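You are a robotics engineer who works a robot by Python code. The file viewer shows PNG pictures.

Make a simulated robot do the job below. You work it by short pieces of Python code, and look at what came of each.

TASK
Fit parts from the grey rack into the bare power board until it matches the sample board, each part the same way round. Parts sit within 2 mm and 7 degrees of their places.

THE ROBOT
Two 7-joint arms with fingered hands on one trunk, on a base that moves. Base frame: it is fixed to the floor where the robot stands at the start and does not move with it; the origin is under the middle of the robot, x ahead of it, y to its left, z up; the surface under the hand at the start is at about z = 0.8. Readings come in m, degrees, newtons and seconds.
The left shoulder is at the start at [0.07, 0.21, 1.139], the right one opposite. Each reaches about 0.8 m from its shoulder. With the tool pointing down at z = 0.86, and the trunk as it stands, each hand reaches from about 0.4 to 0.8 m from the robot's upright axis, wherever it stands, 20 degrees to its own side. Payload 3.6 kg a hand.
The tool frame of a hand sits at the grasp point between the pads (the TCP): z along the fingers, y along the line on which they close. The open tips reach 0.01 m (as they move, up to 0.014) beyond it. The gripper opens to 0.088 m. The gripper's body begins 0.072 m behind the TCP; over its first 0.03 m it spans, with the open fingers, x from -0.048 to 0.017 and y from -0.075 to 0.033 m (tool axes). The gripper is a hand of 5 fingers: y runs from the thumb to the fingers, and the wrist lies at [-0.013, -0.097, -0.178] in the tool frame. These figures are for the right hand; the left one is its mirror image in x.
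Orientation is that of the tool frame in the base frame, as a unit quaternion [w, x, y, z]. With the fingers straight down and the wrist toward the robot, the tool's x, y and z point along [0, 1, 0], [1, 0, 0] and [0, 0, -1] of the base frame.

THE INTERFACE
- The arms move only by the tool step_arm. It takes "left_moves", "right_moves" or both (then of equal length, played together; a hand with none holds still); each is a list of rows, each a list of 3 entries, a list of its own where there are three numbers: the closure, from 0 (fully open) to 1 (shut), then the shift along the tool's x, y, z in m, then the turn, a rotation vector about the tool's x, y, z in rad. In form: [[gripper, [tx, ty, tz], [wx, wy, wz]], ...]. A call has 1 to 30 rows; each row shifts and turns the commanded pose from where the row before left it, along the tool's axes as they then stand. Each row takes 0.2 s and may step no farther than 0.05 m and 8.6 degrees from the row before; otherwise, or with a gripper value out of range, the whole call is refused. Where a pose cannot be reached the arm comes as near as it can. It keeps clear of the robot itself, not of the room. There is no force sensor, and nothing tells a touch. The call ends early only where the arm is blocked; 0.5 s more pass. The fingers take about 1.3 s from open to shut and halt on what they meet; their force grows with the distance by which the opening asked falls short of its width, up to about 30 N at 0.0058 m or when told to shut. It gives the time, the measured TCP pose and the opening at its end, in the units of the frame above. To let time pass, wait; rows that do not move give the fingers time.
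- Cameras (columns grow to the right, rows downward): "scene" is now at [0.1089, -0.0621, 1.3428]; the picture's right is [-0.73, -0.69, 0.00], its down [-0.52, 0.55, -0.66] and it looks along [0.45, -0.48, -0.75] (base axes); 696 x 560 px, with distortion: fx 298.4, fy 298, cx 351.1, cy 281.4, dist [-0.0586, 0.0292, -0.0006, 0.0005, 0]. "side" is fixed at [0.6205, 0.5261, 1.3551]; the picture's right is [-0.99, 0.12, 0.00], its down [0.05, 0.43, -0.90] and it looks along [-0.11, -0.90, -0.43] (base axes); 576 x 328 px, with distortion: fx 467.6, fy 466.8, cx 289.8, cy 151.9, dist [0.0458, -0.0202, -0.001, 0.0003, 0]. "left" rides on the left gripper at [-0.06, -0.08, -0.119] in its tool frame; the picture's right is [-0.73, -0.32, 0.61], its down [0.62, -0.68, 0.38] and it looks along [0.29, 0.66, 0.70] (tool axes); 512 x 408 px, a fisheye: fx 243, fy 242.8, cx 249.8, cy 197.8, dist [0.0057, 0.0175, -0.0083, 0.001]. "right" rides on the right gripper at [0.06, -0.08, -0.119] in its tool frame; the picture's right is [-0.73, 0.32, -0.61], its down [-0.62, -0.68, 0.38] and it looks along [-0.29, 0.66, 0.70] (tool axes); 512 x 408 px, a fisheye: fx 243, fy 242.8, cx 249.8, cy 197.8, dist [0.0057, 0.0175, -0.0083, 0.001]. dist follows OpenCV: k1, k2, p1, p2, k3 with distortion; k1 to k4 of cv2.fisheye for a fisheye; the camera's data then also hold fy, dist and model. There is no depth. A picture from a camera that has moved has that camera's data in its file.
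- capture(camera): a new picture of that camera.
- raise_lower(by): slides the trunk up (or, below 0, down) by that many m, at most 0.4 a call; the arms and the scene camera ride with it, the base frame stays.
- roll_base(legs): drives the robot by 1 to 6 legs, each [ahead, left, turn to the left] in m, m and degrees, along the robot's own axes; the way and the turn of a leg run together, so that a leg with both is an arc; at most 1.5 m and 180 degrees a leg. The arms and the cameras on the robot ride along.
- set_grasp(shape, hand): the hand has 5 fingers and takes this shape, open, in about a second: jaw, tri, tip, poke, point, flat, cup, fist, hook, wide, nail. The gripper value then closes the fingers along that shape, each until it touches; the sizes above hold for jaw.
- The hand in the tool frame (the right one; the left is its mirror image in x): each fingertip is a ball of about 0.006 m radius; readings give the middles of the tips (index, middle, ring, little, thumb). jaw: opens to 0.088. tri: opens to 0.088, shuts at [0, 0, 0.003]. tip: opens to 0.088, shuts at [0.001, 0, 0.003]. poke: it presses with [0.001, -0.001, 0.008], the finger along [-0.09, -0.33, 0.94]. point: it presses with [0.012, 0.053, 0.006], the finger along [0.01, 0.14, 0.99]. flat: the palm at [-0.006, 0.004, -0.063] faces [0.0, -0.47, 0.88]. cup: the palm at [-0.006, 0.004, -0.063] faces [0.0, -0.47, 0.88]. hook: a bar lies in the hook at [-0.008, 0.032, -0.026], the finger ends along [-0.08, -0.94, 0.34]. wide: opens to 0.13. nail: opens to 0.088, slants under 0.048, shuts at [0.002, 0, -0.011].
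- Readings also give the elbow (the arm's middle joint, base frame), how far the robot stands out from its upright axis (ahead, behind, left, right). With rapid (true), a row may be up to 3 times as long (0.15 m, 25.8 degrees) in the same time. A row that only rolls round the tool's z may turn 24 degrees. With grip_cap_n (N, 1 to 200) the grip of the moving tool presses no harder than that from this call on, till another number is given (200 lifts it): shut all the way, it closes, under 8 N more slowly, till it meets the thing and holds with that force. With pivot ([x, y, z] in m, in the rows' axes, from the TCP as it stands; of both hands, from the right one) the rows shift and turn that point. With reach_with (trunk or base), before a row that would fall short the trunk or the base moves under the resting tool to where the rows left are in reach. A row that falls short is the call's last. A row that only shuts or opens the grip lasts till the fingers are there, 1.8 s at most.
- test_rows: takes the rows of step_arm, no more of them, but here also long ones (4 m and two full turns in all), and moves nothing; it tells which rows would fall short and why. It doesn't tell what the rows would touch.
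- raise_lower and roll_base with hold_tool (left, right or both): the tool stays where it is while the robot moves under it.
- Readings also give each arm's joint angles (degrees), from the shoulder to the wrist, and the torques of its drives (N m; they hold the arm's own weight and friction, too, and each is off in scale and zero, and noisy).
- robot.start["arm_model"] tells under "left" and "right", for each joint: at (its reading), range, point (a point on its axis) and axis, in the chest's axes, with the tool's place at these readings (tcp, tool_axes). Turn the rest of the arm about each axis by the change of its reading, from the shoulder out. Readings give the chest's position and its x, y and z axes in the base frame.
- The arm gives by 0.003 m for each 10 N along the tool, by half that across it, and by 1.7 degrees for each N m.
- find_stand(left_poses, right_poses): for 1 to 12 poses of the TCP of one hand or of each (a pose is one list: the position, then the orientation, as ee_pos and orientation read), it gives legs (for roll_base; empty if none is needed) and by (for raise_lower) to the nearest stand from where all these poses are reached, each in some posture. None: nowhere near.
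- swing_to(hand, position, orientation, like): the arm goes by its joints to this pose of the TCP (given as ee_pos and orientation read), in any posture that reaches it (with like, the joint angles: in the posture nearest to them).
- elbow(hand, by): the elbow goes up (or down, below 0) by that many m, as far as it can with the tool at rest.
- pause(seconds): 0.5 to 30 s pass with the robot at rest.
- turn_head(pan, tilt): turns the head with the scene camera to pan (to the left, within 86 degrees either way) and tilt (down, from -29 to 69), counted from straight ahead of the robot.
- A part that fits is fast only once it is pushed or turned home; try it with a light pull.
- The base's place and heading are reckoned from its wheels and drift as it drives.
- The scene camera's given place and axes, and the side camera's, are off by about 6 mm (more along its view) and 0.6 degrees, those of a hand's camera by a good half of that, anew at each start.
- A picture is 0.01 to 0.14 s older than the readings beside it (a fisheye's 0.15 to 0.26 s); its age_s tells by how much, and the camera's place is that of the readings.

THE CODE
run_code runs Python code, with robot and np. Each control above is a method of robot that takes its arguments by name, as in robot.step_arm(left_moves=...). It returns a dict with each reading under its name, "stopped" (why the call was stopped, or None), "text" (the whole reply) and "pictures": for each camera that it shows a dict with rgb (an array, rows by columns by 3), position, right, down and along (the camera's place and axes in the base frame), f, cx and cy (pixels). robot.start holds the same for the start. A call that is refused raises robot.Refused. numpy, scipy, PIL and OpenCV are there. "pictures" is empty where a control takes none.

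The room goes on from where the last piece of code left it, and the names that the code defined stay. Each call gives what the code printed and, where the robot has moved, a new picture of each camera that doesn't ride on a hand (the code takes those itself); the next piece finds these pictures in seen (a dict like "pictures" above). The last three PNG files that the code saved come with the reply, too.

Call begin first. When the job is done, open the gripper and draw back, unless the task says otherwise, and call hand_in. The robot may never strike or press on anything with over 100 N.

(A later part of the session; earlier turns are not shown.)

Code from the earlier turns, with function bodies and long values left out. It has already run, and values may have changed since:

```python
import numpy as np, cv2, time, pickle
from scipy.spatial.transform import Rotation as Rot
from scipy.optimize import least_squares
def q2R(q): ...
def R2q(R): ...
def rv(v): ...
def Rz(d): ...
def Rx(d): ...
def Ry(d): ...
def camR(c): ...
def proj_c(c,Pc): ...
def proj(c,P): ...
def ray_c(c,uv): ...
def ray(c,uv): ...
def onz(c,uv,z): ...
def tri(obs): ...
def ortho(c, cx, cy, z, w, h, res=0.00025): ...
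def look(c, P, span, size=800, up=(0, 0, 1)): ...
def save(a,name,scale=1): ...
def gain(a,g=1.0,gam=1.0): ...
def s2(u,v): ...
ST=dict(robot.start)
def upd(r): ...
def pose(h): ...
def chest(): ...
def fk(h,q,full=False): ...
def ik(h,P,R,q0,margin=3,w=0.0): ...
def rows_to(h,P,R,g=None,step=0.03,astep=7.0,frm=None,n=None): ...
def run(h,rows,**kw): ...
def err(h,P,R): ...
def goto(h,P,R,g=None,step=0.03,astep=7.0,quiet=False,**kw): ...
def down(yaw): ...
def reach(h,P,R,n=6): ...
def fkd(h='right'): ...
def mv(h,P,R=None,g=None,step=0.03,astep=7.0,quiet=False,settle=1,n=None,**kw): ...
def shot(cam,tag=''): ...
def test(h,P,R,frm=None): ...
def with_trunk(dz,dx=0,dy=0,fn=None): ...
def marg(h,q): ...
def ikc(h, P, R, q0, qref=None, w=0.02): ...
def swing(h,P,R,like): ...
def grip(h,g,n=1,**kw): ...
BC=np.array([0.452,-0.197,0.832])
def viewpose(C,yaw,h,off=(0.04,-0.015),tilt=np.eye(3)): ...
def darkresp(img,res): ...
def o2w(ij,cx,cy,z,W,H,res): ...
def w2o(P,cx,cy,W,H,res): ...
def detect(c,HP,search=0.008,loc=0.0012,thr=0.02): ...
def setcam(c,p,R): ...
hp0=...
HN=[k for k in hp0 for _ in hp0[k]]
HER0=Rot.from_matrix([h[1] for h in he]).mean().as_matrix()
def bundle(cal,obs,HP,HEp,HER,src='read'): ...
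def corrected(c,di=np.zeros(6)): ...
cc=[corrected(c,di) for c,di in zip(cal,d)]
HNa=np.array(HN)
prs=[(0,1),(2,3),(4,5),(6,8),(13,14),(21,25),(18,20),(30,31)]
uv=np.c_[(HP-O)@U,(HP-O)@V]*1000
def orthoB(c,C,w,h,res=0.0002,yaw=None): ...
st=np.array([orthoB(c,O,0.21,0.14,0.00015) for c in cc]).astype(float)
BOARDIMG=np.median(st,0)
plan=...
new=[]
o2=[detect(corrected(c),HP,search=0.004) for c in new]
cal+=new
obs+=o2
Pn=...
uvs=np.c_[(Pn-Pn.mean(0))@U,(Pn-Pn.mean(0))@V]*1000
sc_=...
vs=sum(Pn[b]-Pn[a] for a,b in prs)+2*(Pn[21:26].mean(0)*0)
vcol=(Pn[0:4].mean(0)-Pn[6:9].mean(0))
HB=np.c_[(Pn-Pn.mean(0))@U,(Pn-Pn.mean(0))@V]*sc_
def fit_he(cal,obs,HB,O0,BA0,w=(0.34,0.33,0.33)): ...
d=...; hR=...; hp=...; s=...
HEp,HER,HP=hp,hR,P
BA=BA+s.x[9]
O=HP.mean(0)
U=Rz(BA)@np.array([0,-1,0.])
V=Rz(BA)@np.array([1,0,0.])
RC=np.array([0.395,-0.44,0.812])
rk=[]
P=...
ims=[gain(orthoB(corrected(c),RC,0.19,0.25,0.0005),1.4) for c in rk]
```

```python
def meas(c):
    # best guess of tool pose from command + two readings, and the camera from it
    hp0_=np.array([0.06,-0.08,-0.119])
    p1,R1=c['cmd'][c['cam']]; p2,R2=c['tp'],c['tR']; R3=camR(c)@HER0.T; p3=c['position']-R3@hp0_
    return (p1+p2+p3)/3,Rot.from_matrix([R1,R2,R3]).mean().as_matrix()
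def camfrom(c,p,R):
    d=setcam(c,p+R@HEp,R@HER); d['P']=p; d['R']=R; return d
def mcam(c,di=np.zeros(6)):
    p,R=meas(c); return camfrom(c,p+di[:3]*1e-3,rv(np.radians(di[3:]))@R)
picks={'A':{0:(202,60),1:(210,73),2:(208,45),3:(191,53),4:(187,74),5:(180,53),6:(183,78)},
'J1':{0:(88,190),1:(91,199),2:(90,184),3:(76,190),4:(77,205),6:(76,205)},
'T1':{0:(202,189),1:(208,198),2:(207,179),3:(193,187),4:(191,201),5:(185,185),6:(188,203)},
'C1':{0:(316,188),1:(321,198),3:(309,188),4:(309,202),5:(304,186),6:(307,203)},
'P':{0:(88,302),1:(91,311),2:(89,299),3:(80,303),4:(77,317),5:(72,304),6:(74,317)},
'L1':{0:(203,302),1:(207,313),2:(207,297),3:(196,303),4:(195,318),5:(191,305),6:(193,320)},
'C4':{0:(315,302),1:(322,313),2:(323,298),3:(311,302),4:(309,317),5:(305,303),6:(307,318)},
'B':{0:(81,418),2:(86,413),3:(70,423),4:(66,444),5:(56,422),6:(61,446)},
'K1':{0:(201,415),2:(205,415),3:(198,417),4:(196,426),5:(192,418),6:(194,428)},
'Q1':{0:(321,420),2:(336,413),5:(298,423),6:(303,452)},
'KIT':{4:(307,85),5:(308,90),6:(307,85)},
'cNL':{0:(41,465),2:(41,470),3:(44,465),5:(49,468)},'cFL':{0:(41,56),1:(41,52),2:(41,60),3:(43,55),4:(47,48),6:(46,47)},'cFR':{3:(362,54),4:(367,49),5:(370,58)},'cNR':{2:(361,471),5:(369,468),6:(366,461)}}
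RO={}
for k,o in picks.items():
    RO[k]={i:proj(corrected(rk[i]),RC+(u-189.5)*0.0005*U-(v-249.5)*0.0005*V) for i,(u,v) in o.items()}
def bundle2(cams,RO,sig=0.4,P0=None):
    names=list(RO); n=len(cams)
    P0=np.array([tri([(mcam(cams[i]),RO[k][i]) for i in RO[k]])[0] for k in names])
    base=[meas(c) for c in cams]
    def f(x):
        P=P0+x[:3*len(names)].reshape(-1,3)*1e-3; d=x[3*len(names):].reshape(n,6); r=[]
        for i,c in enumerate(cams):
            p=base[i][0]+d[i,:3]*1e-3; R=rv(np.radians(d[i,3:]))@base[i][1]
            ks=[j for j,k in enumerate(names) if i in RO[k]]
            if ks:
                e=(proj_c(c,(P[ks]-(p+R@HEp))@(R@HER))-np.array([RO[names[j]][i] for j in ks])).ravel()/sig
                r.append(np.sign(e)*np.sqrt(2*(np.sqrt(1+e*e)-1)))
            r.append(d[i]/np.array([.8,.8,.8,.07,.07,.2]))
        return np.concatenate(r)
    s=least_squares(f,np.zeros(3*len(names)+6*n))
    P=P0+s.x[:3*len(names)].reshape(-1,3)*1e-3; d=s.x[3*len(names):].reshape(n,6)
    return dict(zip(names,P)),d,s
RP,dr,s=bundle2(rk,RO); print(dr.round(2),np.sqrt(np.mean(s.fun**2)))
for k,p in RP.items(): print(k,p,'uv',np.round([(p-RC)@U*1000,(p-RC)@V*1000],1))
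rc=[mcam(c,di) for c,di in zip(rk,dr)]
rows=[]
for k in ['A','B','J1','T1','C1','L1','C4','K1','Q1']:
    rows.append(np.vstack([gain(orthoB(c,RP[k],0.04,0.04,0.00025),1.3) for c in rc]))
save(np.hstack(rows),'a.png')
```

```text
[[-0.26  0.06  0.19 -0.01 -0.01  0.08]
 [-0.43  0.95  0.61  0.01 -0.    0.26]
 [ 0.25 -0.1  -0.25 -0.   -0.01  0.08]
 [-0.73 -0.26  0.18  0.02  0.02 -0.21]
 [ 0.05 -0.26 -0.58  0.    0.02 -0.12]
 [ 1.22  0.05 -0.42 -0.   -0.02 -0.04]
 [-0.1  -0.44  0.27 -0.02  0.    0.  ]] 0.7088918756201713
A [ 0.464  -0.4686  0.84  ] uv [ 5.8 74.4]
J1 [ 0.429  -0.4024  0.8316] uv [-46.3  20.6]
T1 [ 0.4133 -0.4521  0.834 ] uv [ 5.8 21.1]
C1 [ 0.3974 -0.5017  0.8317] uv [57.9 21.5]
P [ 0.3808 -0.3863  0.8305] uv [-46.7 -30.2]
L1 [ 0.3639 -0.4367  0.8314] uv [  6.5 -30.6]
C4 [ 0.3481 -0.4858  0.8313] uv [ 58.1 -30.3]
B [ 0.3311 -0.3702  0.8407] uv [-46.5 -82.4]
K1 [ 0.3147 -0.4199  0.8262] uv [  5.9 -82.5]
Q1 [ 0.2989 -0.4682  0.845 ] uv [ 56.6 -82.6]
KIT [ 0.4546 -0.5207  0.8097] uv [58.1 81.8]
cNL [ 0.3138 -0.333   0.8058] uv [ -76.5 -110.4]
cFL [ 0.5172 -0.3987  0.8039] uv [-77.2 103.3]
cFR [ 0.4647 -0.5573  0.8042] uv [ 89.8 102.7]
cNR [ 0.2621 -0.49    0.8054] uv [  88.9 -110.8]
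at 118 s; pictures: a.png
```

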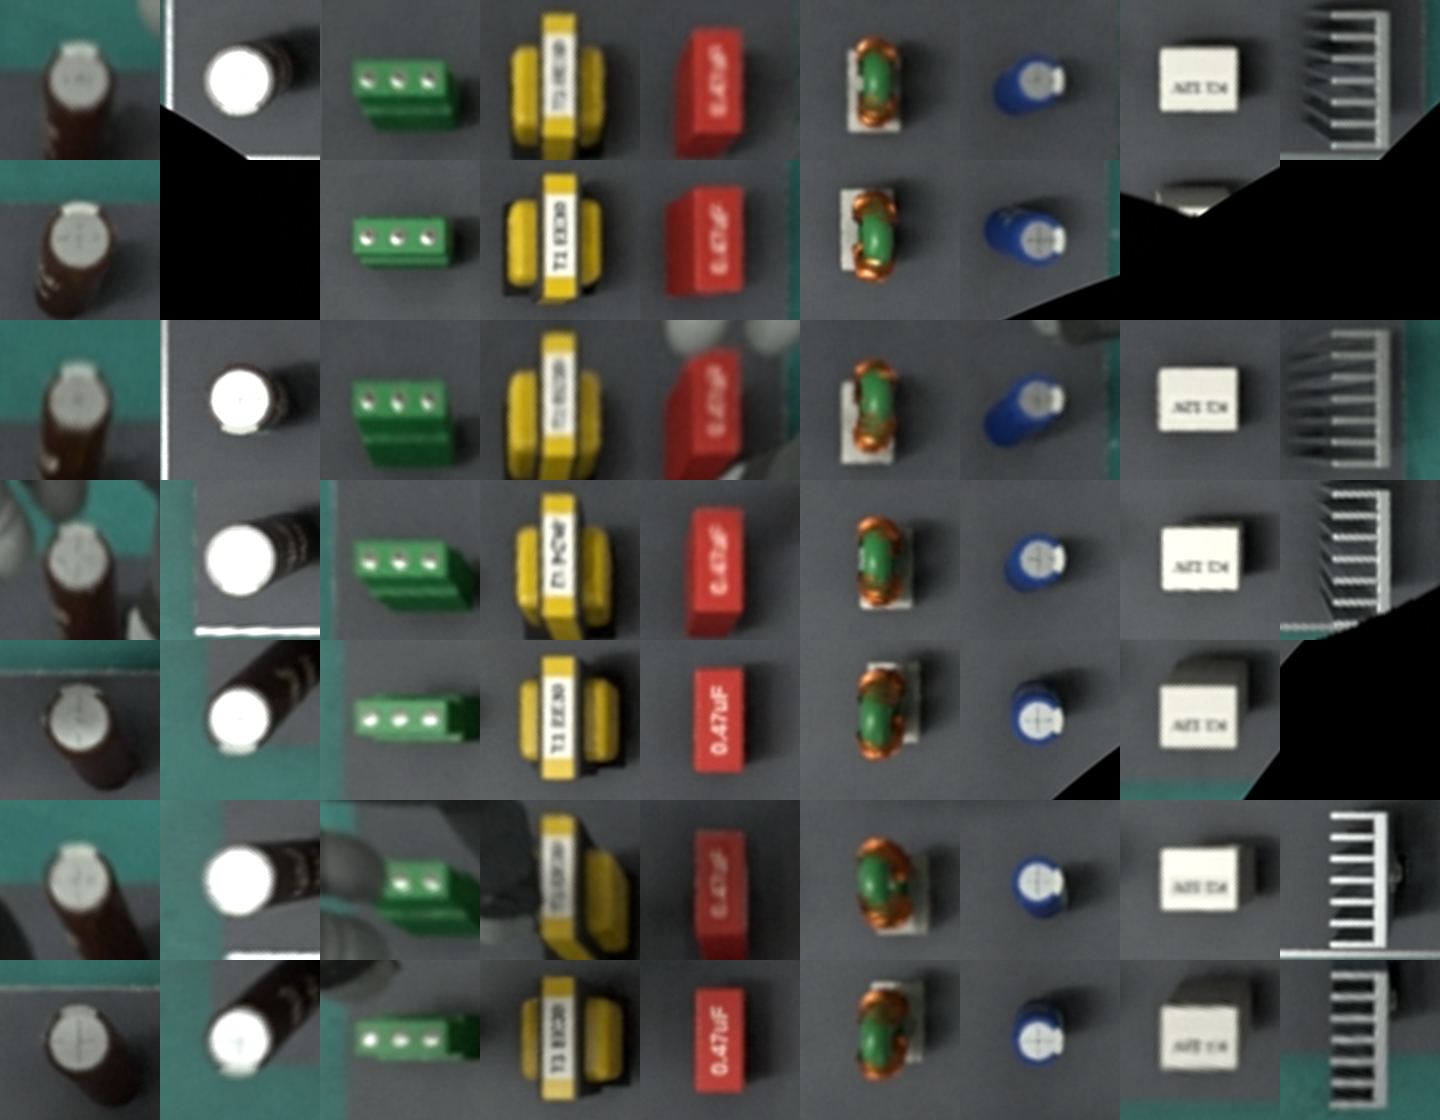

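```python
cl0=robot.start['pictures']['left']
pl,Rl=np.array(robot.start['left_ee_pos']),q2R(robot.start['left_orientation'])
LEp=np.array([-0.06,-0.08,-0.119]); LER=Rl.T@camR(cl0); print(LER)
LSPH=[([0.013,0,-0.04],0.045),([0.013,-0.015,-0.08],0.045),([0.013,-0.06,-0.13],0.045),([0.013,-0.097,-0.178],0.05),([-0.06,-0.085,-0.125],0.022),([-0.03,-0.08,-0.135],0.02)]
RSPH=[([0,0,-0.01],0.035),([-0.01,0.0,-0.05],0.055),([-0.013,-0.02,-0.09],0.05),([-0.013,-0.06,-0.13],0.045),([-0.013,-0.097,-0.178],0.05),([0.06,-0.085,-0.125],0.022),([0.03,-0.08,-0.135],0.02)]
def sph(S,P,R): return np.array([P+R@np.array(s[0]) for s in S]),np.array([s[1] for s in S])
def clear(Pl,Rl,Pr,Rr):
    a,ra=sph(LSPH,Pl,Rl); b,rb=sph(RSPH,Pr,Rr)
    return (np.linalg.norm(a[:,None]-b[None],axis=2)-ra[:,None]-rb[None]).min(),(a[:,2]-ra).min()
def lpose(T,dvec,px,roll):
    # left tool pose with camera at T+dvec, T seen at pixel px, rolled by roll about the line of sight
    C=T+dvec; w=-dvec/np.linalg.norm(dvec); wt=LER@ray_c(cl0,np.array(px,float))
    R=Rot.align_vectors([w,[0,0,1.]],[wt,[1.,0,0]],weights=[1e4,1])[0].as_matrix()
    R=rv(w*np.radians(roll))@R
    return C-R@LEp,R
T=O+0.02*U+[0,0,0.005]; res=[]
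rng=np.random.default_rng(1); t0=time.time()
dv=-0.12*U+[0,0,0.04]
for px in [(430,200),(440,120),(400,80),(340,60),(270,50),(430,290),(380,140),(200,60)]:
    for roll in range(-180,180,20):
        Pl,Rl_=lpose(T,dv,px,roll)
        cl_,zmin=clear(Pl,Rl_,T+[0,0,0.03],down(BA))
        if cl_<0.0 or zmin<0.85: continue
        best=None
        for s0 in [[60,40,-60,90,60,-40,60],[30,30,0,90,-60,40,0],[80,50,-100,90,120,-50,0],[40,30,-40,80,0,0,-100],[40,30,-40,80,0,0,100]]:
            q,e=ikc('left',Pl,Rl_,np.array(s0,float))
            if e<1 and (best is None or marg('left',q).min()>marg('left',best).min()): best=q
        print(px,roll,'clear',round(cl_,3),'zmin',round(zmin,3),None if best is None else (best.round(0),marg('left',best).min().round(0)),Pl.round(3))
print(time.time()-t0)
```

```text
[[-0.7263  0.6228  0.291 ]
 [-0.321  -0.6816  0.6576]
 [ 0.6079  0.3842  0.6949]]
(440, 120) -80 clear 0.022 zmin 0.855 None [ 0.556 -0.239  0.88 ]
(440, 120) 40 clear 0.007 zmin 0.855 None [ 0.356 -0.189  0.925]
(400, 80) -60 clear 0.008 zmin 0.855 None [ 0.551 -0.241  0.887]
(430, 290) 20 clear 0.012 zmin 0.852 (array([  60.,  -15., -120.,   30.,  -19.,   80.,  -41.]), np.float64(1.0)) [ 0.347 -0.189  0.875]
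1.720759630203247
at 118 s; pictures: none, as the robot has not moved
```

```python
def with_base(dx,dy,dyaw,dz,fn):
    oc,oa=ST['chest position'],ST['chest axes']
    ST['chest position']=list(Rz(dyaw)@np.array(oc)+[dx,dy,dz]); ST['chest axes']=(Rz(dyaw)@np.array(oa).T).T.tolist()
    try: return fn()
    finally: ST['chest position'],ST['chest axes']=oc,oa
SEEDL=[[60,40,-60,90,60,-40,60],[30,30,0,90,-60,40,0],[80,50,-100,90,120,-50,0],[40,10,-90,50,0,40,-60]]
def bestik(h,P,R,seeds):
    best=None
    for s0 in seeds:
        q,e=ikc(h,P,R,np.array(s0,float))
        if e<1 and (best is None or marg(h,q).min()>marg(h,best).min()): best=q
    return best
t0=time.time()
for base in [(0,0,0,0),(0.02,-0.02,-18,0)]:
  def fn():
    out=[]
    for D,el,az in [(0.14,18,0),(0.17,18,0),(0.17,25,0),(0.15,20,20),(0.15,20,-20)]:
        dv=Rz(az)@(-U)*D*np.cos(np.radians(el))+[0,0,D*np.sin(np.radians(el))]
        for px in [(430,200),(440,120),(400,80),(340,60),(430,290),(380,200),(370,280),(350,130)]:
            for roll in range(-100,100,15):
                Pl,Rl_=lpose(T,dv,px,roll)
                cl_,zmin=clear(Pl,Rl_,T+[0,0,0.03],down(BA))
                if cl_<0.005 or zmin<0.85: continue
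                if np.linalg.norm(Pl+Rl_@np.array([0.013,-0.097,-0.178])-(chest()[0]+chest()[1]@np.array([0.068,0.212,0])))>0.61: continue
                q=bestik('left',Pl,Rl_,SEEDL)
                if q is not None and marg('left',q).min()>4: out.append((D,el,az,px,roll,round(cl_,3),round(zmin,3),q.round(0),marg('left',q).min().round(0),Pl.round(3)))
    return out
  out=with_base(*base,fn); print(base,len(out))
  for o in sorted(out,key=lambda o:-o[8])[:14]: print(o)
print(time.time()-t0)
```

```text
(0, 0, 0, 0) 26
(0.15, 20, 20, (430, 200), 35, np.float64(0.015), np.float64(0.862), array([ 43.,   8., -87.,  70., -51.,  45., -36.]), np.float64(31.0), array([ 0.35 , -0.207,  0.897]))
(0.15, 20, 20, (440, 120), 50, np.float64(0.024), np.float64(0.865), array([ 41.,   9., -87.,  67., -36.,  50., -68.]), np.float64(31.0), array([ 0.337, -0.194,  0.917]))
(0.15, 20, 20, (400, 80), 65, np.float64(0.027), np.float64(0.852), array([ 36.,   8., -83.,  65., -34.,  50., -87.]), np.float64(31.0), array([ 0.339, -0.196,  0.918]))
(0.17, 25, 0, (350, 130), 65, np.float64(0.012), np.float64(0.851), array([ 47.,   7., -90.,  58., -39.,  54., -80.]), np.float64(27.0), array([ 0.377, -0.181,  0.901]))
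(0.15, 20, 20, (440, 120), -55, np.float64(0.008), np.float64(0.865), array([ 41.,   3., -75.,  55.,   5.,  29.,  -4.]), np.float64(26.0), array([ 0.53 , -0.193,  0.932]))
(0.15, 20, 20, (400, 80), -55, np.float64(0.016), np.float64(0.866), array([ 41.,   3., -75.,  58.,   5.,  13.,  -4.]), np.float64(26.0), array([ 0.548, -0.184,  0.904]))
(0.15, 20, 20, (440, 120), -70, np.float64(0.024), np.float64(0.866), array([ 42.,   2., -75.,  51.,   9.,  25.,   6.]), np.float64(25.0), array([ 0.548, -0.184,  0.907]))
(0.15, 20, 20, (400, 80), -70, np.float64(0.033), np.float64(0.865), array([ 43.,   2., -77.,  53.,   5.,   9.,  12.]), np.float64(25.0), array([ 0.557, -0.174,  0.876]))
(0.15, 20, 20, (340, 60), -55, np.float64(0.017), np.float64(0.86), array([ 49.,   1., -87.,  56.,   8.,  -1.,   4.]), np.float64(24.0), array([ 0.552, -0.179,  0.869]))
(0.15, 20, 20, (440, 120), -85, np.float64(0.041), np.float64(0.864), array([ 42.,   0., -76.,  46.,  11.,  20.,  17.]), np.float64(23.0), array([ 0.558, -0.173,  0.879]))
(0.17, 18, 0, (380, 200), 35, np.float64(0.007), np.float64(0.858), array([ 53.,   4., -96.,  55., -36.,  59., -51.]), np.float64(22.0), array([ 0.385, -0.179,  0.893]))
(0.17, 25, 0, (400, 80), -40, np.float64(0.007), np.float64(0.887), array([ 53.,  -4., -82.,  40., -16.,  41.,   9.]), np.float64(19.0), array([ 0.537, -0.217,  0.939]))
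(0.17, 25, 0, (340, 60), -40, np.float64(0.006), np.float64(0.889), array([ 54.,  -5., -84.,  42., -34.,  28.,  24.]), np.float64(18.0), array([ 0.551, -0.214,  0.906]))
(0.17, 18, 0, (340, 60), -40, np.float64(0.012), np.float64(0.869), array([ 52.,  -7., -83.,  34., -20.,  36.,  12.]), np.float64(16.0), array([ 0.554, -0.207,  0.901]))
(0.02, -0.02, -18, 0) 60
(0.17, 18, 0, (340, 60), -40, np.float64(0.012), np.float64(0.869), array([ 46.,  29., -81.,  75.,  -2.,  16.,  -1.]), np.float64(52.0), array([ 0.554, -0.207,  0.901]))
(0.17, 25, 0, (400, 80), -55, np.float64(0.021), np.float64(0.888), array([ 45.,  29., -77.,  74., -13.,  19.,  21.]), np.float64(52.0), array([ 0.557, -0.212,  0.915]))
(0.17, 25, 0, (400, 80), -40, np.float64(0.007), np.float64(0.887), array([ 41.,  29., -70.,  78., -18.,  24.,   9.]), np.float64(52.0), array([ 0.537, -0.217,  0.939]))
(0.17, 25, 0, (340, 60), -40, np.float64(0.006), np.float64(0.889), array([ 50.,  29., -84.,  79., -27.,   8.,  24.]), np.float64(52.0), array([ 0.551, -0.214,  0.906]))
(0.17, 18, 0, (400, 80), -55, np.float64(0.028), np.float64(0.867), array([ 43.,  28., -76.,  68.,   2.,  28.,   8.]), np.float64(51.0), array([ 0.559, -0.203,  0.909]))
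(0.15, 20, 20, (440, 120), -70, np.float64(0.024), np.float64(0.866), array([ 27.,  28., -61.,  81.,  32.,  16., -20.]), np.float64(51.0), array([ 0.548, -0.184,  0.907]))
(0.15, 20, 20, (440, 120), -55, np.float64(0.008), np.float64(0.865), array([ 25.,  28., -59.,  83.,  17.,  20., -20.]), np.float64(51.0), array([ 0.53 , -0.193,  0.932]))
(0.17, 18, 0, (340, 60), -55, np.float64(0.028), np.float64(0.865), array([ 53.,  27., -91.,  70.,   5.,  15.,  12.]), np.float64(50.0), array([ 0.565, -0.201,  0.874]))
(0.17, 25, 0, (440, 120), -70, np.float64(0.03), np.float64(0.887), array([ 49.,  27., -84.,  67.,  10.,  30.,  16.]), np.float64(50.0), array([ 0.557, -0.211,  0.918]))
(0.17, 25, 0, (400, 80), -70, np.float64(0.037), np.float64(0.878), array([ 47.,  27., -78.,  70., -22.,  16.,  44.]), np.float64(50.0), array([ 0.57 , -0.203,  0.888]))
(0.17, 25, 0, (340, 60), -55, np.float64(0.021), np.float64(0.873), array([ 55.,  27., -92.,  74., -35.,   7.,  51.]), np.float64(50.0), array([ 0.563, -0.206,  0.881]))
(0.15, 20, 20, (340, 60), -55, np.float64(0.017), np.float64(0.86), array([ 29.,  27., -62.,  85.,   3., -12.,  -4.]), np.float64(50.0), array([ 0.552, -0.179,  0.869]))
(0.17, 25, 0, (400, 80), -85, np.float64(0.052), np.float64(0.852), array([ 52.,  26., -88.,  65., -18.,  13.,  58.]), np.float64(49.0), array([ 0.576, -0.191,  0.859]))
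(0.15, 20, 20, (430, 200), -100, np.float64(0.029), np.float64(0.852), array([ 35.,  26., -74.,  67.,  30.,  28.,  19.]), np.float64(49.0), array([ 0.54 , -0.192,  0.874]))
34.97710919380188
at 118 s; pictures: none, as the robot has not moved
```

```python
HNa=np.array(HN)
def site(k):
    h=HP[HNa==k]; a=(h-O)@U; b=(h-O)@V
    return O+U*(a.min()+a.max())/2+V*(b.min()+b.max())/2
SEEDR=[[30,60,-60,100,30,-45,40],[60,40,-100,80,125,-60,-100],[70,45,-115,110,20,-70,110],[15,70,-42,76,120,-59,-97],[0,20,0,100,0,-60,40]]
for base in [(0,0,0,0),(0,0,-18,0),(0.01,-0.02,-18,0),(0.01,-0.02,-18,0.05),(0.01,-0.02,-18,-0.04)]:
    def fn():
        out=[]
        for nm,P,yaw in [('rK1',RP['K1'],-18),('rJ1',RP['J1'],-18),('rA',RP['A'],72),('rC1',RP['C1'],72),('rQ1',RP['Q1'],72),('rB',RP['B'],72),('K1',site('K1')+[0,0,.015],162),('K1up',site('K1')+[0,0,.06],162),('J1',site('J1')+[0,0,.02],162),('J1',site('J1')+[0,0,.02],-18),('C3',site('C3')+[0,0,.03],-18),('T1',site('T1')+[0,0,.03],-18),('C4',site('C4')+[0,0,.03],-18),('L1',site('L1')+[0,0,.03],-18)]:
            q=bestik('right',P,down(yaw),SEEDR); out.append((nm,yaw,None if q is None else int(marg('right',q).min())))
        return out
    print(base,with_base(*base,fn))
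```

```text
(0, 0, 0, 0) [('rK1', -18, 29), ('rJ1', -18, 40), ('rA', 72, 16), ('rC1', 72, 18), ('rQ1', 72, 34), ('rB', 72, 41), ('K1', 162, 9), ('K1up', 162, 8), ('J1', 162, 10), ('J1', -18, 9), ('C3', -18, 9), ('T1', -18, 9), ('C4', -18, 17), ('L1', -18, 12)]
(0, 0, -18, 0) [('rK1', -18, 36), ('rJ1', -18, 35), ('rA', 72, None), ('rC1', 72, 5), ('rQ1', 72, 25), ('rB', 72, 30), ('K1', 162, 1), ('K1up', 162, 1), ('J1', 162, None), ('J1', -18, 10), ('C3', -18, 12), ('T1', -18, 13), ('C4', -18, 19), ('L1', -18, 16)]
(0.01, -0.02, -18, 0) [('rK1', -18, 32), ('rJ1', -18, 31), ('rA', 72, None), ('rC1', 72, 16), ('rQ1', 72, 27), ('rB', 72, 35), ('K1', 162, 3), ('K1up', 162, 3), ('J1', 162, 1), ('J1', -18, 9), ('C3', -18, 10), ('T1', -18, 11), ('C4', -18, 16), ('L1', -18, 15)]
(0.01, -0.02, -18, 0.05) [('rK1', -18, 40), ('rJ1', -18, 38), ('rA', 72, None), ('rC1', 72, None), ('rQ1', 72, 29), ('rB', 72, 37), ('K1', 162, 2), ('K1up', 162, 3), ('J1', 162, None), ('J1', -18, 14), ('C3', -18, 14), ('T1', -18, 16), ('C4', -18, 19), ('L1', -18, 16)]
(0.01, -0.02, -18, -0.04) [('rK1', -18, 26), ('rJ1', -18, 28), ('rA', 72, 13), ('rC1', 72, 17), ('rQ1', 72, 22), ('rB', 72, 33), ('K1', 162, 3), ('K1up', 162, 3), ('J1', 162, 1), ('J1', -18, 10), ('C3', -18, 10), ('T1', -18, 11), ('C4', -18, 15), ('L1', -18, 14)]
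at 118 s; pictures: none, as the robot has not moved
```

```python
mv('right',[0.45,-0.38,0.99],down(70))
Pt=np.array([0.47,-0.33,1.0]); Rt=down(28)
q,e=ikc('right',Pt,Rt,np.array([30,60,-60,100,50,-45,20.])); print(q,e)
swing('right',Pt,Rt,q)
upd(robot.set_grasp(shape='fist',hand='left'))
def lview(T,D=0.15,el=20,az=20,px=(410,90),roll=-70):
    dv=Rz(az)@(-U)*D*np.cos(np.radians(el))+np.array([0,0,D*np.sin(np.radians(el))])
    return lpose(np.asarray(T),dv,px,roll)
Pl,Rl_=lview(O+[0,0,0.005])
Ph=Pl+[0,0.12,0.14]
q=bestik('left',Ph,Rl_,[[43,2,-77,53,5,9,12]]+SEEDL); print(q,Ph)
swing('left',Ph,Rl_,q)
print(test('left',Pl,Rl_)[:300])
c=shot('left'); save(c['rgb'],'a.png',1.5)
```

```text
right cmd [ 0.45 -0.38  0.99] read-cmd mm [-0.3  0.2  1.4] deg [ 0.23 -0.04 -0.15] gap 0.0214 q [ 49  78 -64  92 -62  60 108]
[ 35.8233  79.767  -51.3854 112.0885  74.2541 -42.3337   3.6226] 0.000629949963606303
swung (array([-0.6, -1.5,  1. ]), array([ 0.0982, -0.059 , -0.0061])) [32.9, 79.7, -48.5, 112.7, 73.5, -42.5, 4.0] chest [0.0031, -0.0017, 1.2927]
[ 45.209   31.6504 -65.2252  93.3701 -88.135   12.316  113.6787] [ 0.5614 -0.038   1.0236]
swung (array([-0.2148, -1.7321, -0.3053]), array([-0.0401,  0.0906, -0.1037])) [46.0, 32.3, -66.0, 94.3, -89.4, 11.8, 116.0] chest [0.0032, -0.0011, 1.2884]
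every row is in reach
left fingertips at the last pose, as now bent (base frame): [[0.529, -0.133, 0.911], [0.54, -0.127, 0.915], [0.548, -0.118, 0.923], [0.554, -0.113, 0.93], [0.538, -0.168, 0.896]]
at 128 s; pictures: scene, side, a.png
```

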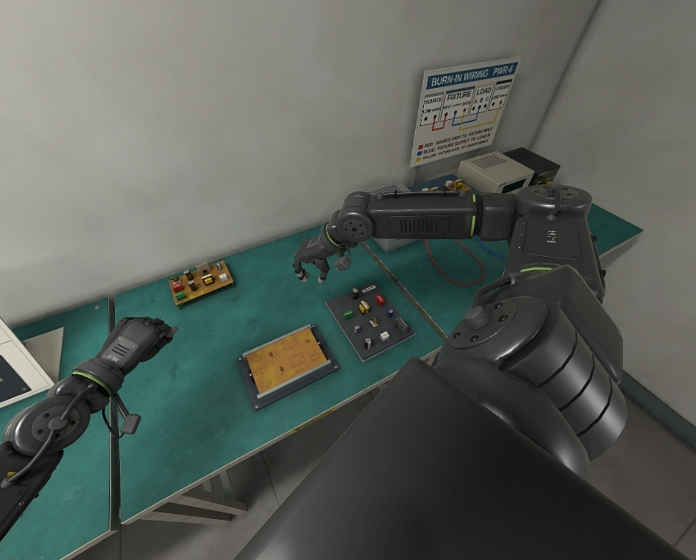

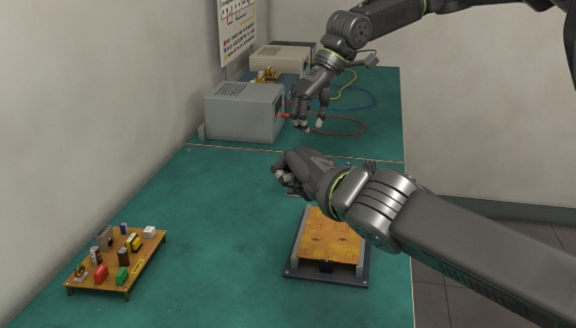

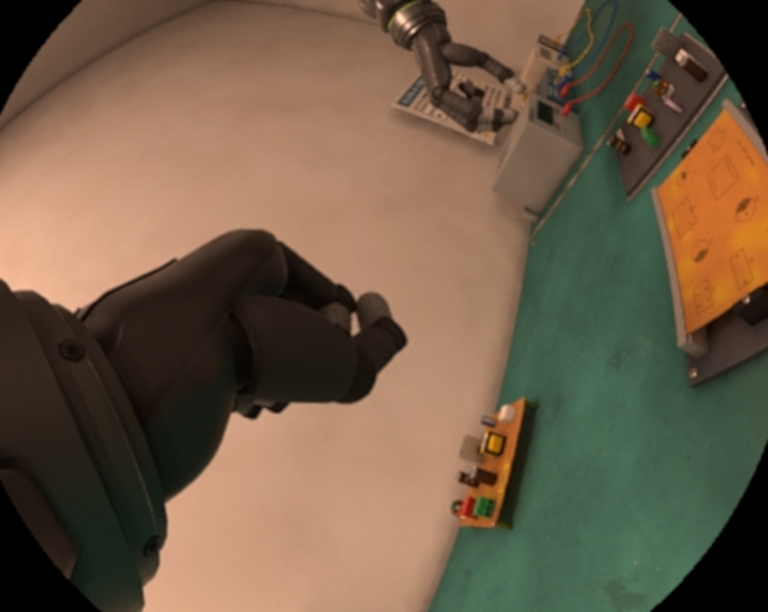

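```python
mv('left',Pl+[0,0.03,0.04],Rl_,settle=2); lc=[shot('left','lcal')]
mv('left',Pl,Rl_,settle=2); lc.append(shot('left','lcal'))
Pr=O+0.02*U+[0,0,0.035]
print(clear(Pl,Rl_,Pr,down(BA)))
mv('right',Pr+[0,-0.03,0.06],down(BA))
mv('right',Pr,down(BA),settle=2)
cl=shot('left','fing'); cr=shot('right','fing')
save(cl['rgb'],'a.png',2)
v=look(cl,Pr+[0,0,0.02],0.16,(1100,1100)); save(gain(v['rgb'],1.3),'b.png')
```

```text
left cmd [ 0.5614 -0.128   0.9236] read-cmd mm [ 0.3 -0.   0.3] deg [-0.04  0.09 -0.1 ] gap 0.0805 q [ 33   9 -55  70 -75  17  78]
left cmd [ 0.5614 -0.158   0.8836] read-cmd mm [0.8 2.5 0.2] deg [-0.04  0.09 -0.1 ] gap 0.0805 q [ 30  -2 -45  55 -69  23  57]
(np.float64(0.04640099373775997), np.float64(0.8668111938083877))
right cmd [ 0.4402 -0.2488  0.9265] read-cmd mm [0.2 0.4 0.2] deg [0.12 0.23 0.13] gap 0.0214 q [ 24  58 -52 125  17 -80  78]
right cmd [ 0.4402 -0.2188  0.8665] read-cmd mm [ 1.1 -0.4  0.1] deg [0.12 0.23 0.13] gap 0.0214 q [ 21  49 -56 116   7 -76  79]
at 135 s; pictures: scene, side, a.png, b.png
```

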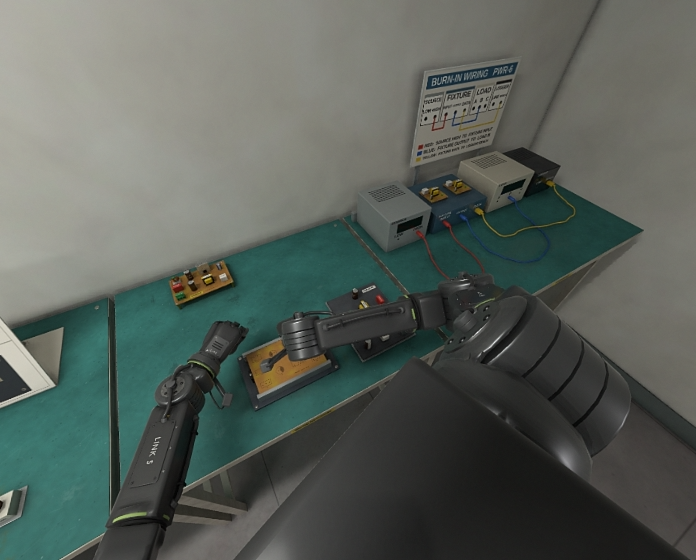

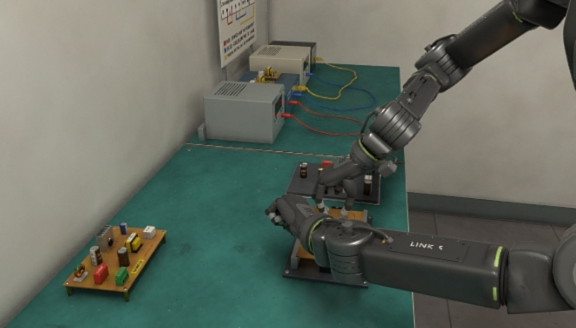

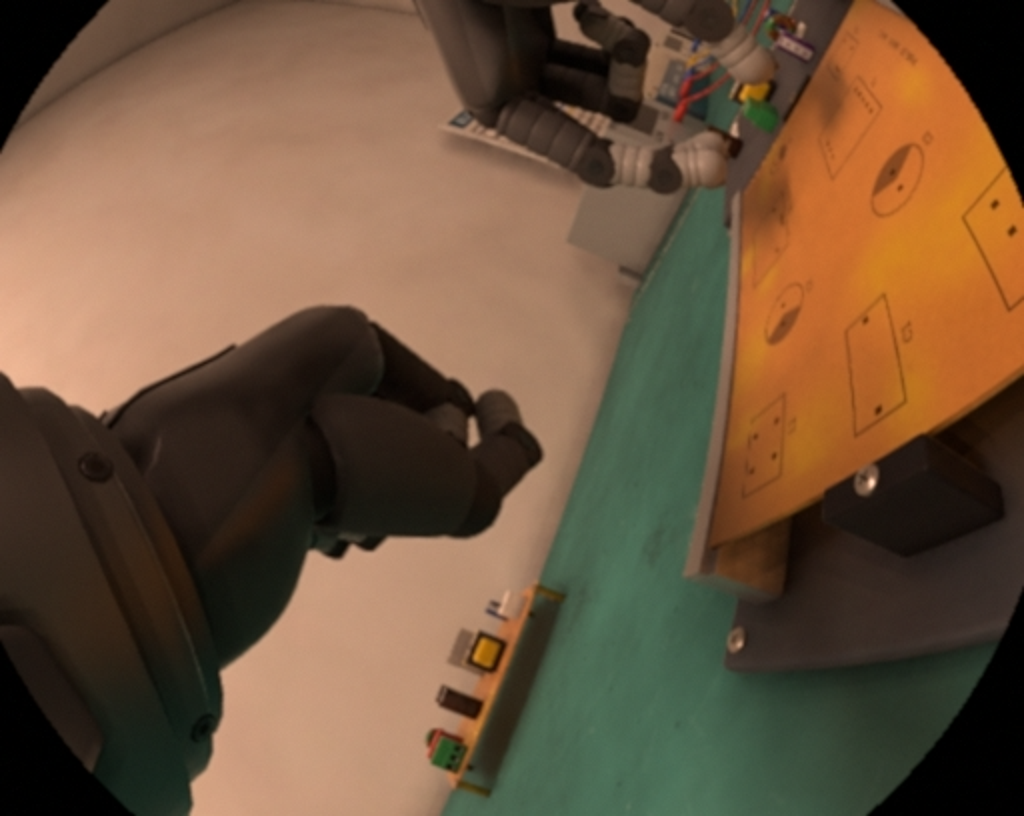

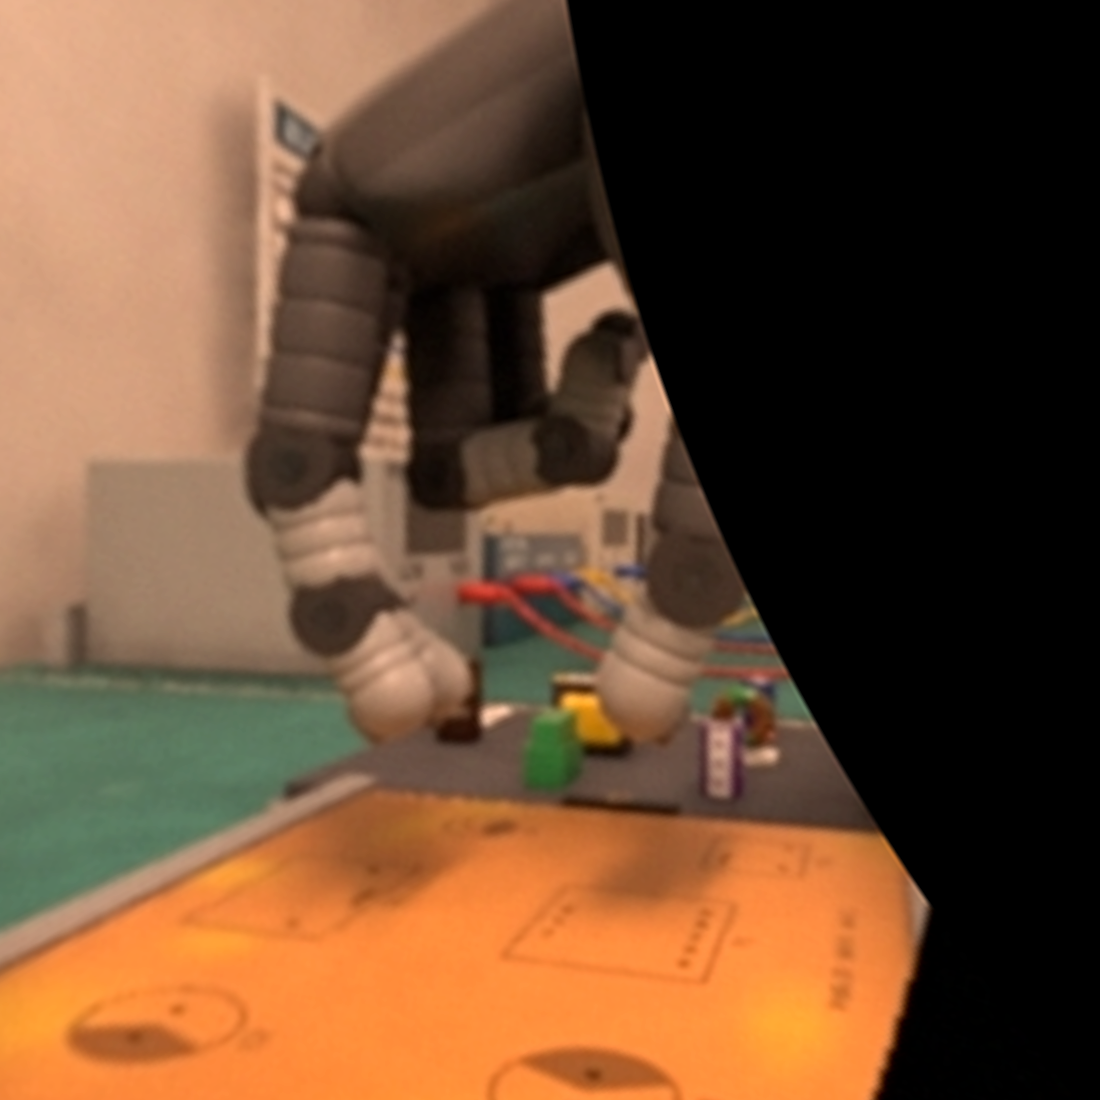

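```python
lib5=r'''
def meas(c):
    h=c['cam']; hp0_,R0_=(np.array([0.06,-0.08,-0.119]),HER0) if h=='right' else (np.array([-0.06,-0.08,-0.119]),LER0)
    p1,R1=c['cmd'][h]; p2,R2=c['tp'],c['tR']; R3=camR(c)@R0_.T; p3=c['position']-R3@hp0_
    if np.linalg.norm(p1-(p2+p3)/2)>0.005: return (p2+p3)/2,Rot.from_matrix([R2,R3]).mean().as_matrix()
    return (p1+p2+p3)/3,Rot.from_matrix([R1,R2,R3]).mean().as_matrix()
def camfrom(c,p,R):
    hp,hR=(HEp,HER) if c['cam']=='right' else (LEp,LER)
    d=setcam(c,p+R@hp,R@hR); d['P']=p; d['R']=R; return d
def mcam(c,di=np.zeros(6)):
    p,R=meas(c); return camfrom(c,p+di[:3]*1e-3,rv(np.radians(di[3:]))@R)
def pnp(c,P,uv,sig=0.15,prior=(1.2,1.2,1.2,0.12,0.12,0.25)):
    P=np.asarray(P); uv=np.asarray(uv); sig=np.broadcast_to(np.asarray(sig,float).reshape(-1,1),uv.shape)
    def f(x):
        e=((proj(mcam(c,x),P)-uv)/sig).ravel(); return np.r_[np.sign(e)*np.sqrt(np.log1p(e*e/2)*2),x/np.array(prior)]
    def f0(x):
        e=((proj(mcam(c,x),P)-uv)/sig).ravel(); return np.r_[np.sign(e)*np.sqrt(2*(np.sqrt(1+e*e)-1)),x/np.array(prior)]
    s=least_squares(f,least_squares(f0,np.zeros(6)).x); d=mcam(c,s.x); d['di']=s.x; d['res']=np.linalg.norm(proj(d,P)-uv,axis=1); return d
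USED=set()
def locate(c,skip=(),prior=None,search=0.004,quiet=False):
    prior=prior or ((1.2,1.2,1.2,0.12,0.12,0.25) if c['cam']=='right' else (1.5,1.5,1.5,0.2,0.2,0.25))
    d=mcam(c); ok=[i for i in range(len(HP)) if HN[i] not in USED and HN[i] not in skip]
    for it,(se,lo) in enumerate([(search,0.0016),(0,0.001)]):
        o=detect(d,HP,search=se,loc=lo,sel=ok); ks=list(o)
        if len(ks)<2: print('no holes'); return d
        d=pnp(c,HP[ks],[o[k] for k in ks],prior=prior)
    if not quiet: print(c['cam'],'n',len(ks),'med res',np.median(d['res']).round(2),'di',d['di'].round(2))
    return d
def detect(c,HP,search=0.008,loc=0.0012,thr=0.02,sel=None):
    res=0.0002; cx,cy,z=HP[:,0].mean(),HP[:,1].mean(),HP[:,2].mean(); W,H=1100,800
    im=ortho(c,cx,cy,z,W*res,H*res,res); D=darkresp(im,res)
    f=cv2.GaussianBlur(im.astype(np.float32),(0,0),6)
    ok=((f[...,0]-f[...,2])>(0.22 if c['cam']=='right' else 0.6)*f[...,0])&(f[...,0]>35)
    ok=cv2.erode(ok.astype(np.uint8),np.ones((13,13)))>0
    D=D*ok; sel=range(len(HP)) if sel is None else sel
    p=w2o(HP,cx,cy,W,H,res); s=int(search/res); sh=np.zeros(2)
    if s>0:
        Dp=np.pad(np.clip(cv2.GaussianBlur(D,(0,0),2),0,0.08),s+60); acc=np.zeros((2*s+1,2*s+1))
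        for u,v in np.round(p[list(sel)]).astype(int): acc+=Dp[v+60:v+60+2*s+1,u+60:u+60+2*s+1]
        i,j=np.unravel_index(acc.argmax(),acc.shape); sh=np.array([j-s,i-s])
    out={}; L=int(loc/res)
    for k in sel:
        u,v=np.round(p[k]+sh).astype(int)
        if u<L+2 or v<L+2 or u>W-L-3 or v>H-L-3 or not ok[v,u]: continue
        w=D[v-L:v+L+1,u-L:u+L+1]; i,j=np.unravel_index(w.argmax(),w.shape)
        if w.max()<thr or i in(0,2*L) or j in(0,2*L): continue
        dx=(w[i,j-1]-w[i,j+1])/(2*(w[i,j-1]-2*w[i,j]+w[i,j+1])-1e-12); dy=(w[i-1,j]-w[i+1,j])/(2*(w[i-1,j]-2*w[i,j]+w[i+1,j])-1e-12)
        out[k]=proj(c,o2w([u-L+j+dx,v-L+i+dy],cx,cy,z,W,H,res))
    return out
def dots(v,P,col=(0,255,255),r=3):
    for u in proj(v,np.atleast_2d(P)): cv2.circle(v['rgb'],(int(u[0]*16),int(u[1]*16)),int(r*16),col,1,cv2.LINE_AA,4)
def ball(v,P,rad,col=(0,255,255)):
    for p in np.atleast_2d(P): dots(v,p,col,rad*v['f']/np.linalg.norm(p-v['position']))
def poly(v,P,col=(0,255,255),closed=False):
    cv2.polylines(v['rgb'],[np.round(proj(v,np.asarray(P))*16).astype(np.int32)],closed,col,1,cv2.LINE_AA,4)
def view(c,P,span,size=700,g=1.4,gam=1.0,up=(0,0,1)):
    v=look(c,P,span,size,up); v['rgb']=np.ascontiguousarray(gain(v['rgb'],g,gam)); return v
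'''
open('lib5.py','w').write(lib5); exec(lib5)
LER0=Rot.from_matrix([c['tR'].T@camR(c) for c in lc+[cl]]+[LER]).mean().as_matrix(); LER=LER0.copy(); LEp=np.array([-0.06,-0.08,-0.119])
Ls=[locate(c,prior=(4,4,4,.5,.5,.5),search=0.012) for c in lc+[cl]]
dr_=locate(cr)
tips=dr_['P']+cr['tips'][[0,1,4]]@dr_['R'].T
v=view(Ls[-1],Pr,0.08,800,1.2); ball(v,tips,0.006); dots(v,HP,(0,0,255))
w=view(dr_,Pr,0.08,800,1.8); ball(w,tips,0.006); dots(w,HP,(0,0,255))
save(np.hstack([v['rgb'],w['rgb']]),'a.png')
save(np.vstack([gain(orthoB(c,O,0.19,0.12,0.00025),1.1) for c in Ls[:2]]),'b.png')
```

```text
left n 23 med res 0.12 di [-2.29 -4.23 -0.68  0.07  0.56 -0.11]
left n 26 med res 0.11 di [-1.54 -3.28 -1.45  0.04  0.66 -0.15]
left n 23 med res 0.11 di [-1.64 -3.2  -1.93  0.13  0.63 -0.1 ]
right n 30 med res 0.11 di [-0.23 -2.02  1.32  0.09  0.11  0.08]
at 135 s; pictures: a.png, b.png
```

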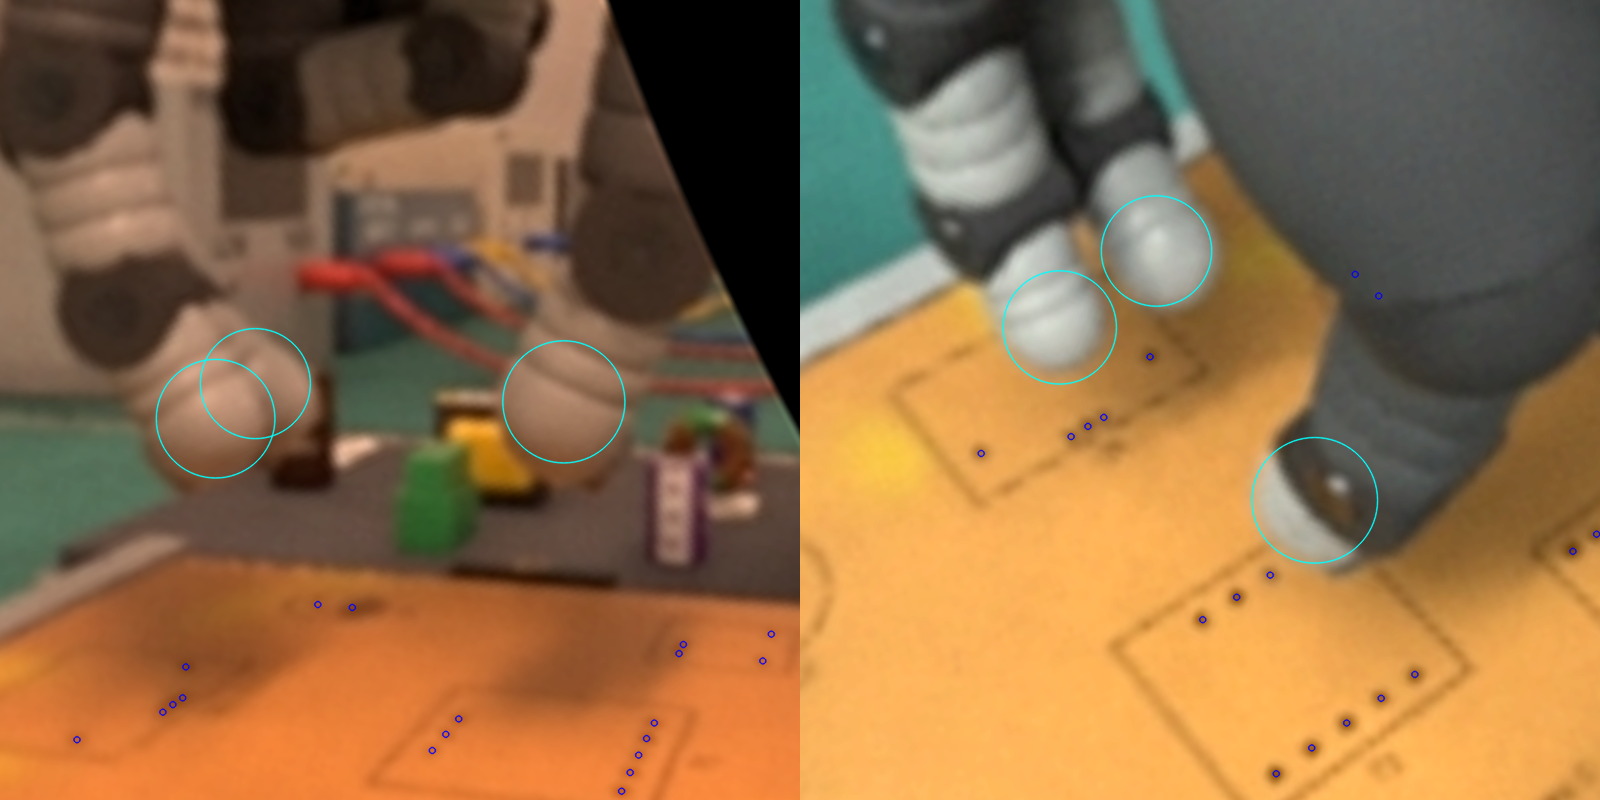

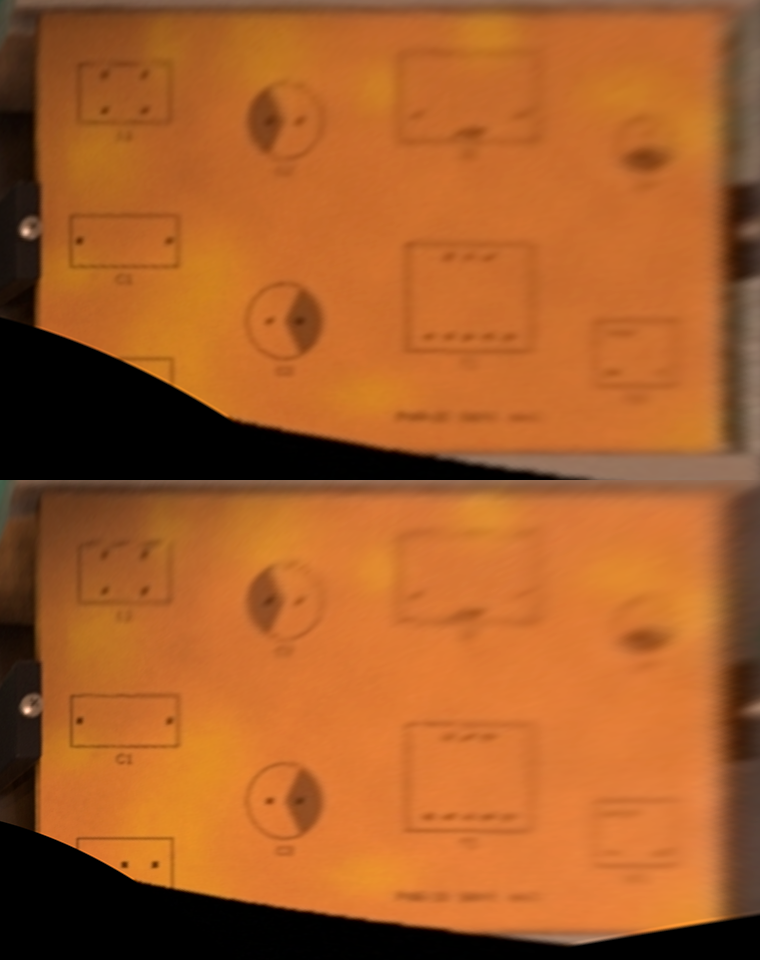

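```python
# fold the left camera's offset into its mount
ps=[];Rs=[]
for d_,c in zip(Ls,lc+[cl]):
    p,R=meas(c); ps.append(R.T@(d_['position']-p)); Rs.append(R.T@camR(d_))
LEp=np.mean(ps,0); LER=Rot.from_matrix(Rs).mean().as_matrix(); print(LEp)
lib6=r'''
TOP={'A':('c',8.3),'B':('c',8.3),'P':('c',6.3),'C4':('c',6.3),'J1':(11,3.6),'T1':(4.6,15),'C1':(5.6,12.6),'K1':(10.6,8.6),'Q1':(7.5,17),'KIT':(24,6.5)}
TRES=0.00025
def tmask(k,n):
    a=(np.arange(n)-(n-1)/2)*TRES*1000; X,Y=np.meshgrid(a,a); t=TOP[k]
    return ((np.hypot(X,Y)<t[1]) if t[0]=='c' else ((abs(X)<t[0])&(abs(Y)<t[1]))).astype(np.float32)
def tsize(k): return 200 if k=='KIT' else 144
def tgray(im): return np.sqrt(im.astype(np.float32).mean(2))
def match(c,k,P,S=12,yaw=None):
    yaw=BA if yaw is None else yaw
    n=tsize(k); im=tgray(orthoB(c,P,(n+2*S)*TRES,(n+2*S)*TRES,TRES,yaw))
    r=cv2.matchTemplate(im,TEMPL[k],cv2.TM_CCOEFF_NORMED,mask=tmask(k,n)); r=np.nan_to_num(r,nan=-1,posinf=-1,neginf=-1)
    i,j=np.unravel_index(r.argmax(),r.shape)
    if i in(0,2*S) or j in(0,2*S): return None,0
    dx=(r[i,j-1]-r[i,j+1])/(2*(r[i,j-1]-2*r[i,j]+r[i,j+1])); dy=(r[i-1,j]-r[i+1,j])/(2*(r[i-1,j]-2*r[i,j]+r[i+1,j]))
    u=Rz(yaw)@np.array([0,-1,0.]); v=Rz(yaw)@np.array([1,0,0.])
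    return proj(c,P+(j+dx-S)*TRES*u-(i+dy-S)*TRES*v),float(r[i,j])
GONE=set()
def locate_rack(c,skip=(),quiet=False,thr=0.85):
    d=mcam(c)
    for S in (16,6):
        ks=[];uv=[]
        for k in TOP:
            if k in GONE or k in skip: continue
            u,s=match(d,k,RP[k],S)
            if s>thr: ks.append(k); uv.append(u)
        if not ks: print('nothing matched'); return d
        d=pnp(c,[RP[k] for k in ks],uv,sig=0.25,prior=(1.2,1.2,1.2,0.08,0.08,0.25))
    if not quiet: print('rack',ks,d['res'].round(2),'di',d['di'].round(2))
    return d
'''
open('lib6.py','w').write(lib6); exec(lib6)
for it in range(2):
    TEMPL={}
    for k in TOP:
        n=tsize(k); vs_=[i for i in picks[k] if not (k=='T1' and i==5)]
        TEMPL[k]=np.median([tgray(orthoB(rc[i],RP[k],n*TRES,n*TRES,TRES)) for i in vs_],0).astype(np.float32)
    RO2={k:RO[k] for k in ('L1',)}
    for k in TOP:
        m={i:match(c,k,RP[k],8) for i,c in enumerate(rc)}
        RO2[k]={i:u for i,(u,s) in m.items() if s>0.85}
        if it: print(k,[round(s,2) for u,s in m.values()])
    RP2,dr,s=bundle2(rk,RO2,sig=0.2); RP.update(RP2); rc=[mcam(c,di) for c,di in zip(rk,dr)]
print(dr.round(2),np.sqrt(np.mean(s.fun**2)))
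for k,p in RP2.items(): print(k,p,'uv',np.round([(p-RC)@U*1000,(p-RC)@V*1000],1))
ims=[]
for k in ['A','B','J1','T1','C1','L1','C4','K1','Q1','P']:
    im=gain(np.median([orthoB(rc[i],RP[k],0.04,0.04,0.000125) for i in picks[k]],0),1.3)
    for t in range(0,320,40):
        im[t,::4]=(0,255,255); im[::4,t]=(0,255,255)
    im[160,::2]=(255,0,0); im[::2,160]=(255,0,0); ims.append(im)
save(np.vstack([np.hstack(ims[:5]),np.hstack(ims[5:])]),'a.png')
```

```text
[-0.0624 -0.0773 -0.1183]
A [0.99, 0.98, 0.98, 0.99, 0.91, 0.99, 0.97]
B [1.0, 0.0, 0.99, 0.98, 0.99, 0.97, 0.98]
P [0.99, 0.99, 0.98, 1.0, 0.97, 0.99, 0.97]
C4 [0.98, 0.97, 0.95, 0.99, 0.97, 0.97, 0.96]
J1 [0.97, 0.96, 0.96, 0.97, 0.95, 0.37, 0.93]
T1 [0.99, 0.99, 0.99, 0.99, 0.98, 0.85, 0.85]
C1 [0.98, 0.99, 0.95, 0.99, 0.97, 0.94, 0.97]
K1 [0.99, 0, 0.99, 1.0, 0.99, 0.99, 0.99]
Q1 [0.97, 0, 0.97, 0.71, 0.0, 0.97, 0.98]
KIT [0, 0.27, 0, 0.64, 0.99, 0.92, 0.94]
[[-0.16  0.02 -0.16 -0.    0.    0.06]
 [-0.56  0.93 -0.18  0.02  0.01  0.23]
 [ 0.03 -0.07 -0.18 -0.01 -0.03 -0.04]
 [-0.83 -0.23  0.19  0.02 -0.01 -0.35]
 [ 0.12 -0.13 -0.15 -0.01  0.    0.01]
 [ 1.31 -0.1   0.06 -0.02  0.    0.08]
 [ 0.1  -0.41  0.41 -0.    0.02  0.08]] 0.6478904132302827
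L1 [ 0.364  -0.4366  0.8313] uv [  6.4 -30.5]
A [ 0.4634 -0.4685  0.8408] uv [ 5.9 73.9]
B [ 0.3312 -0.3703  0.8407] uv [-46.4 -82.4]
P [ 0.3809 -0.3864  0.8308] uv [-46.6 -30. ]
C4 [ 0.3482 -0.4857  0.8312] uv [ 58.  -30.3]
J1 [ 0.4298 -0.4021  0.83  ] uv [-46.8  21.3]
T1 [ 0.4129 -0.452   0.8352] uv [ 5.8 20.7]
C1 [ 0.3977 -0.5018  0.8309] uv [57.9 21.8]
K1 [ 0.3146 -0.4197  0.8252] uv [  5.7 -82.7]
Q1 [ 0.299  -0.4682  0.8449] uv [ 56.7 -82.5]
KIT [ 0.4549 -0.5205  0.8103] uv [57.9 81.9]
at 135 s; pictures: a.png
```

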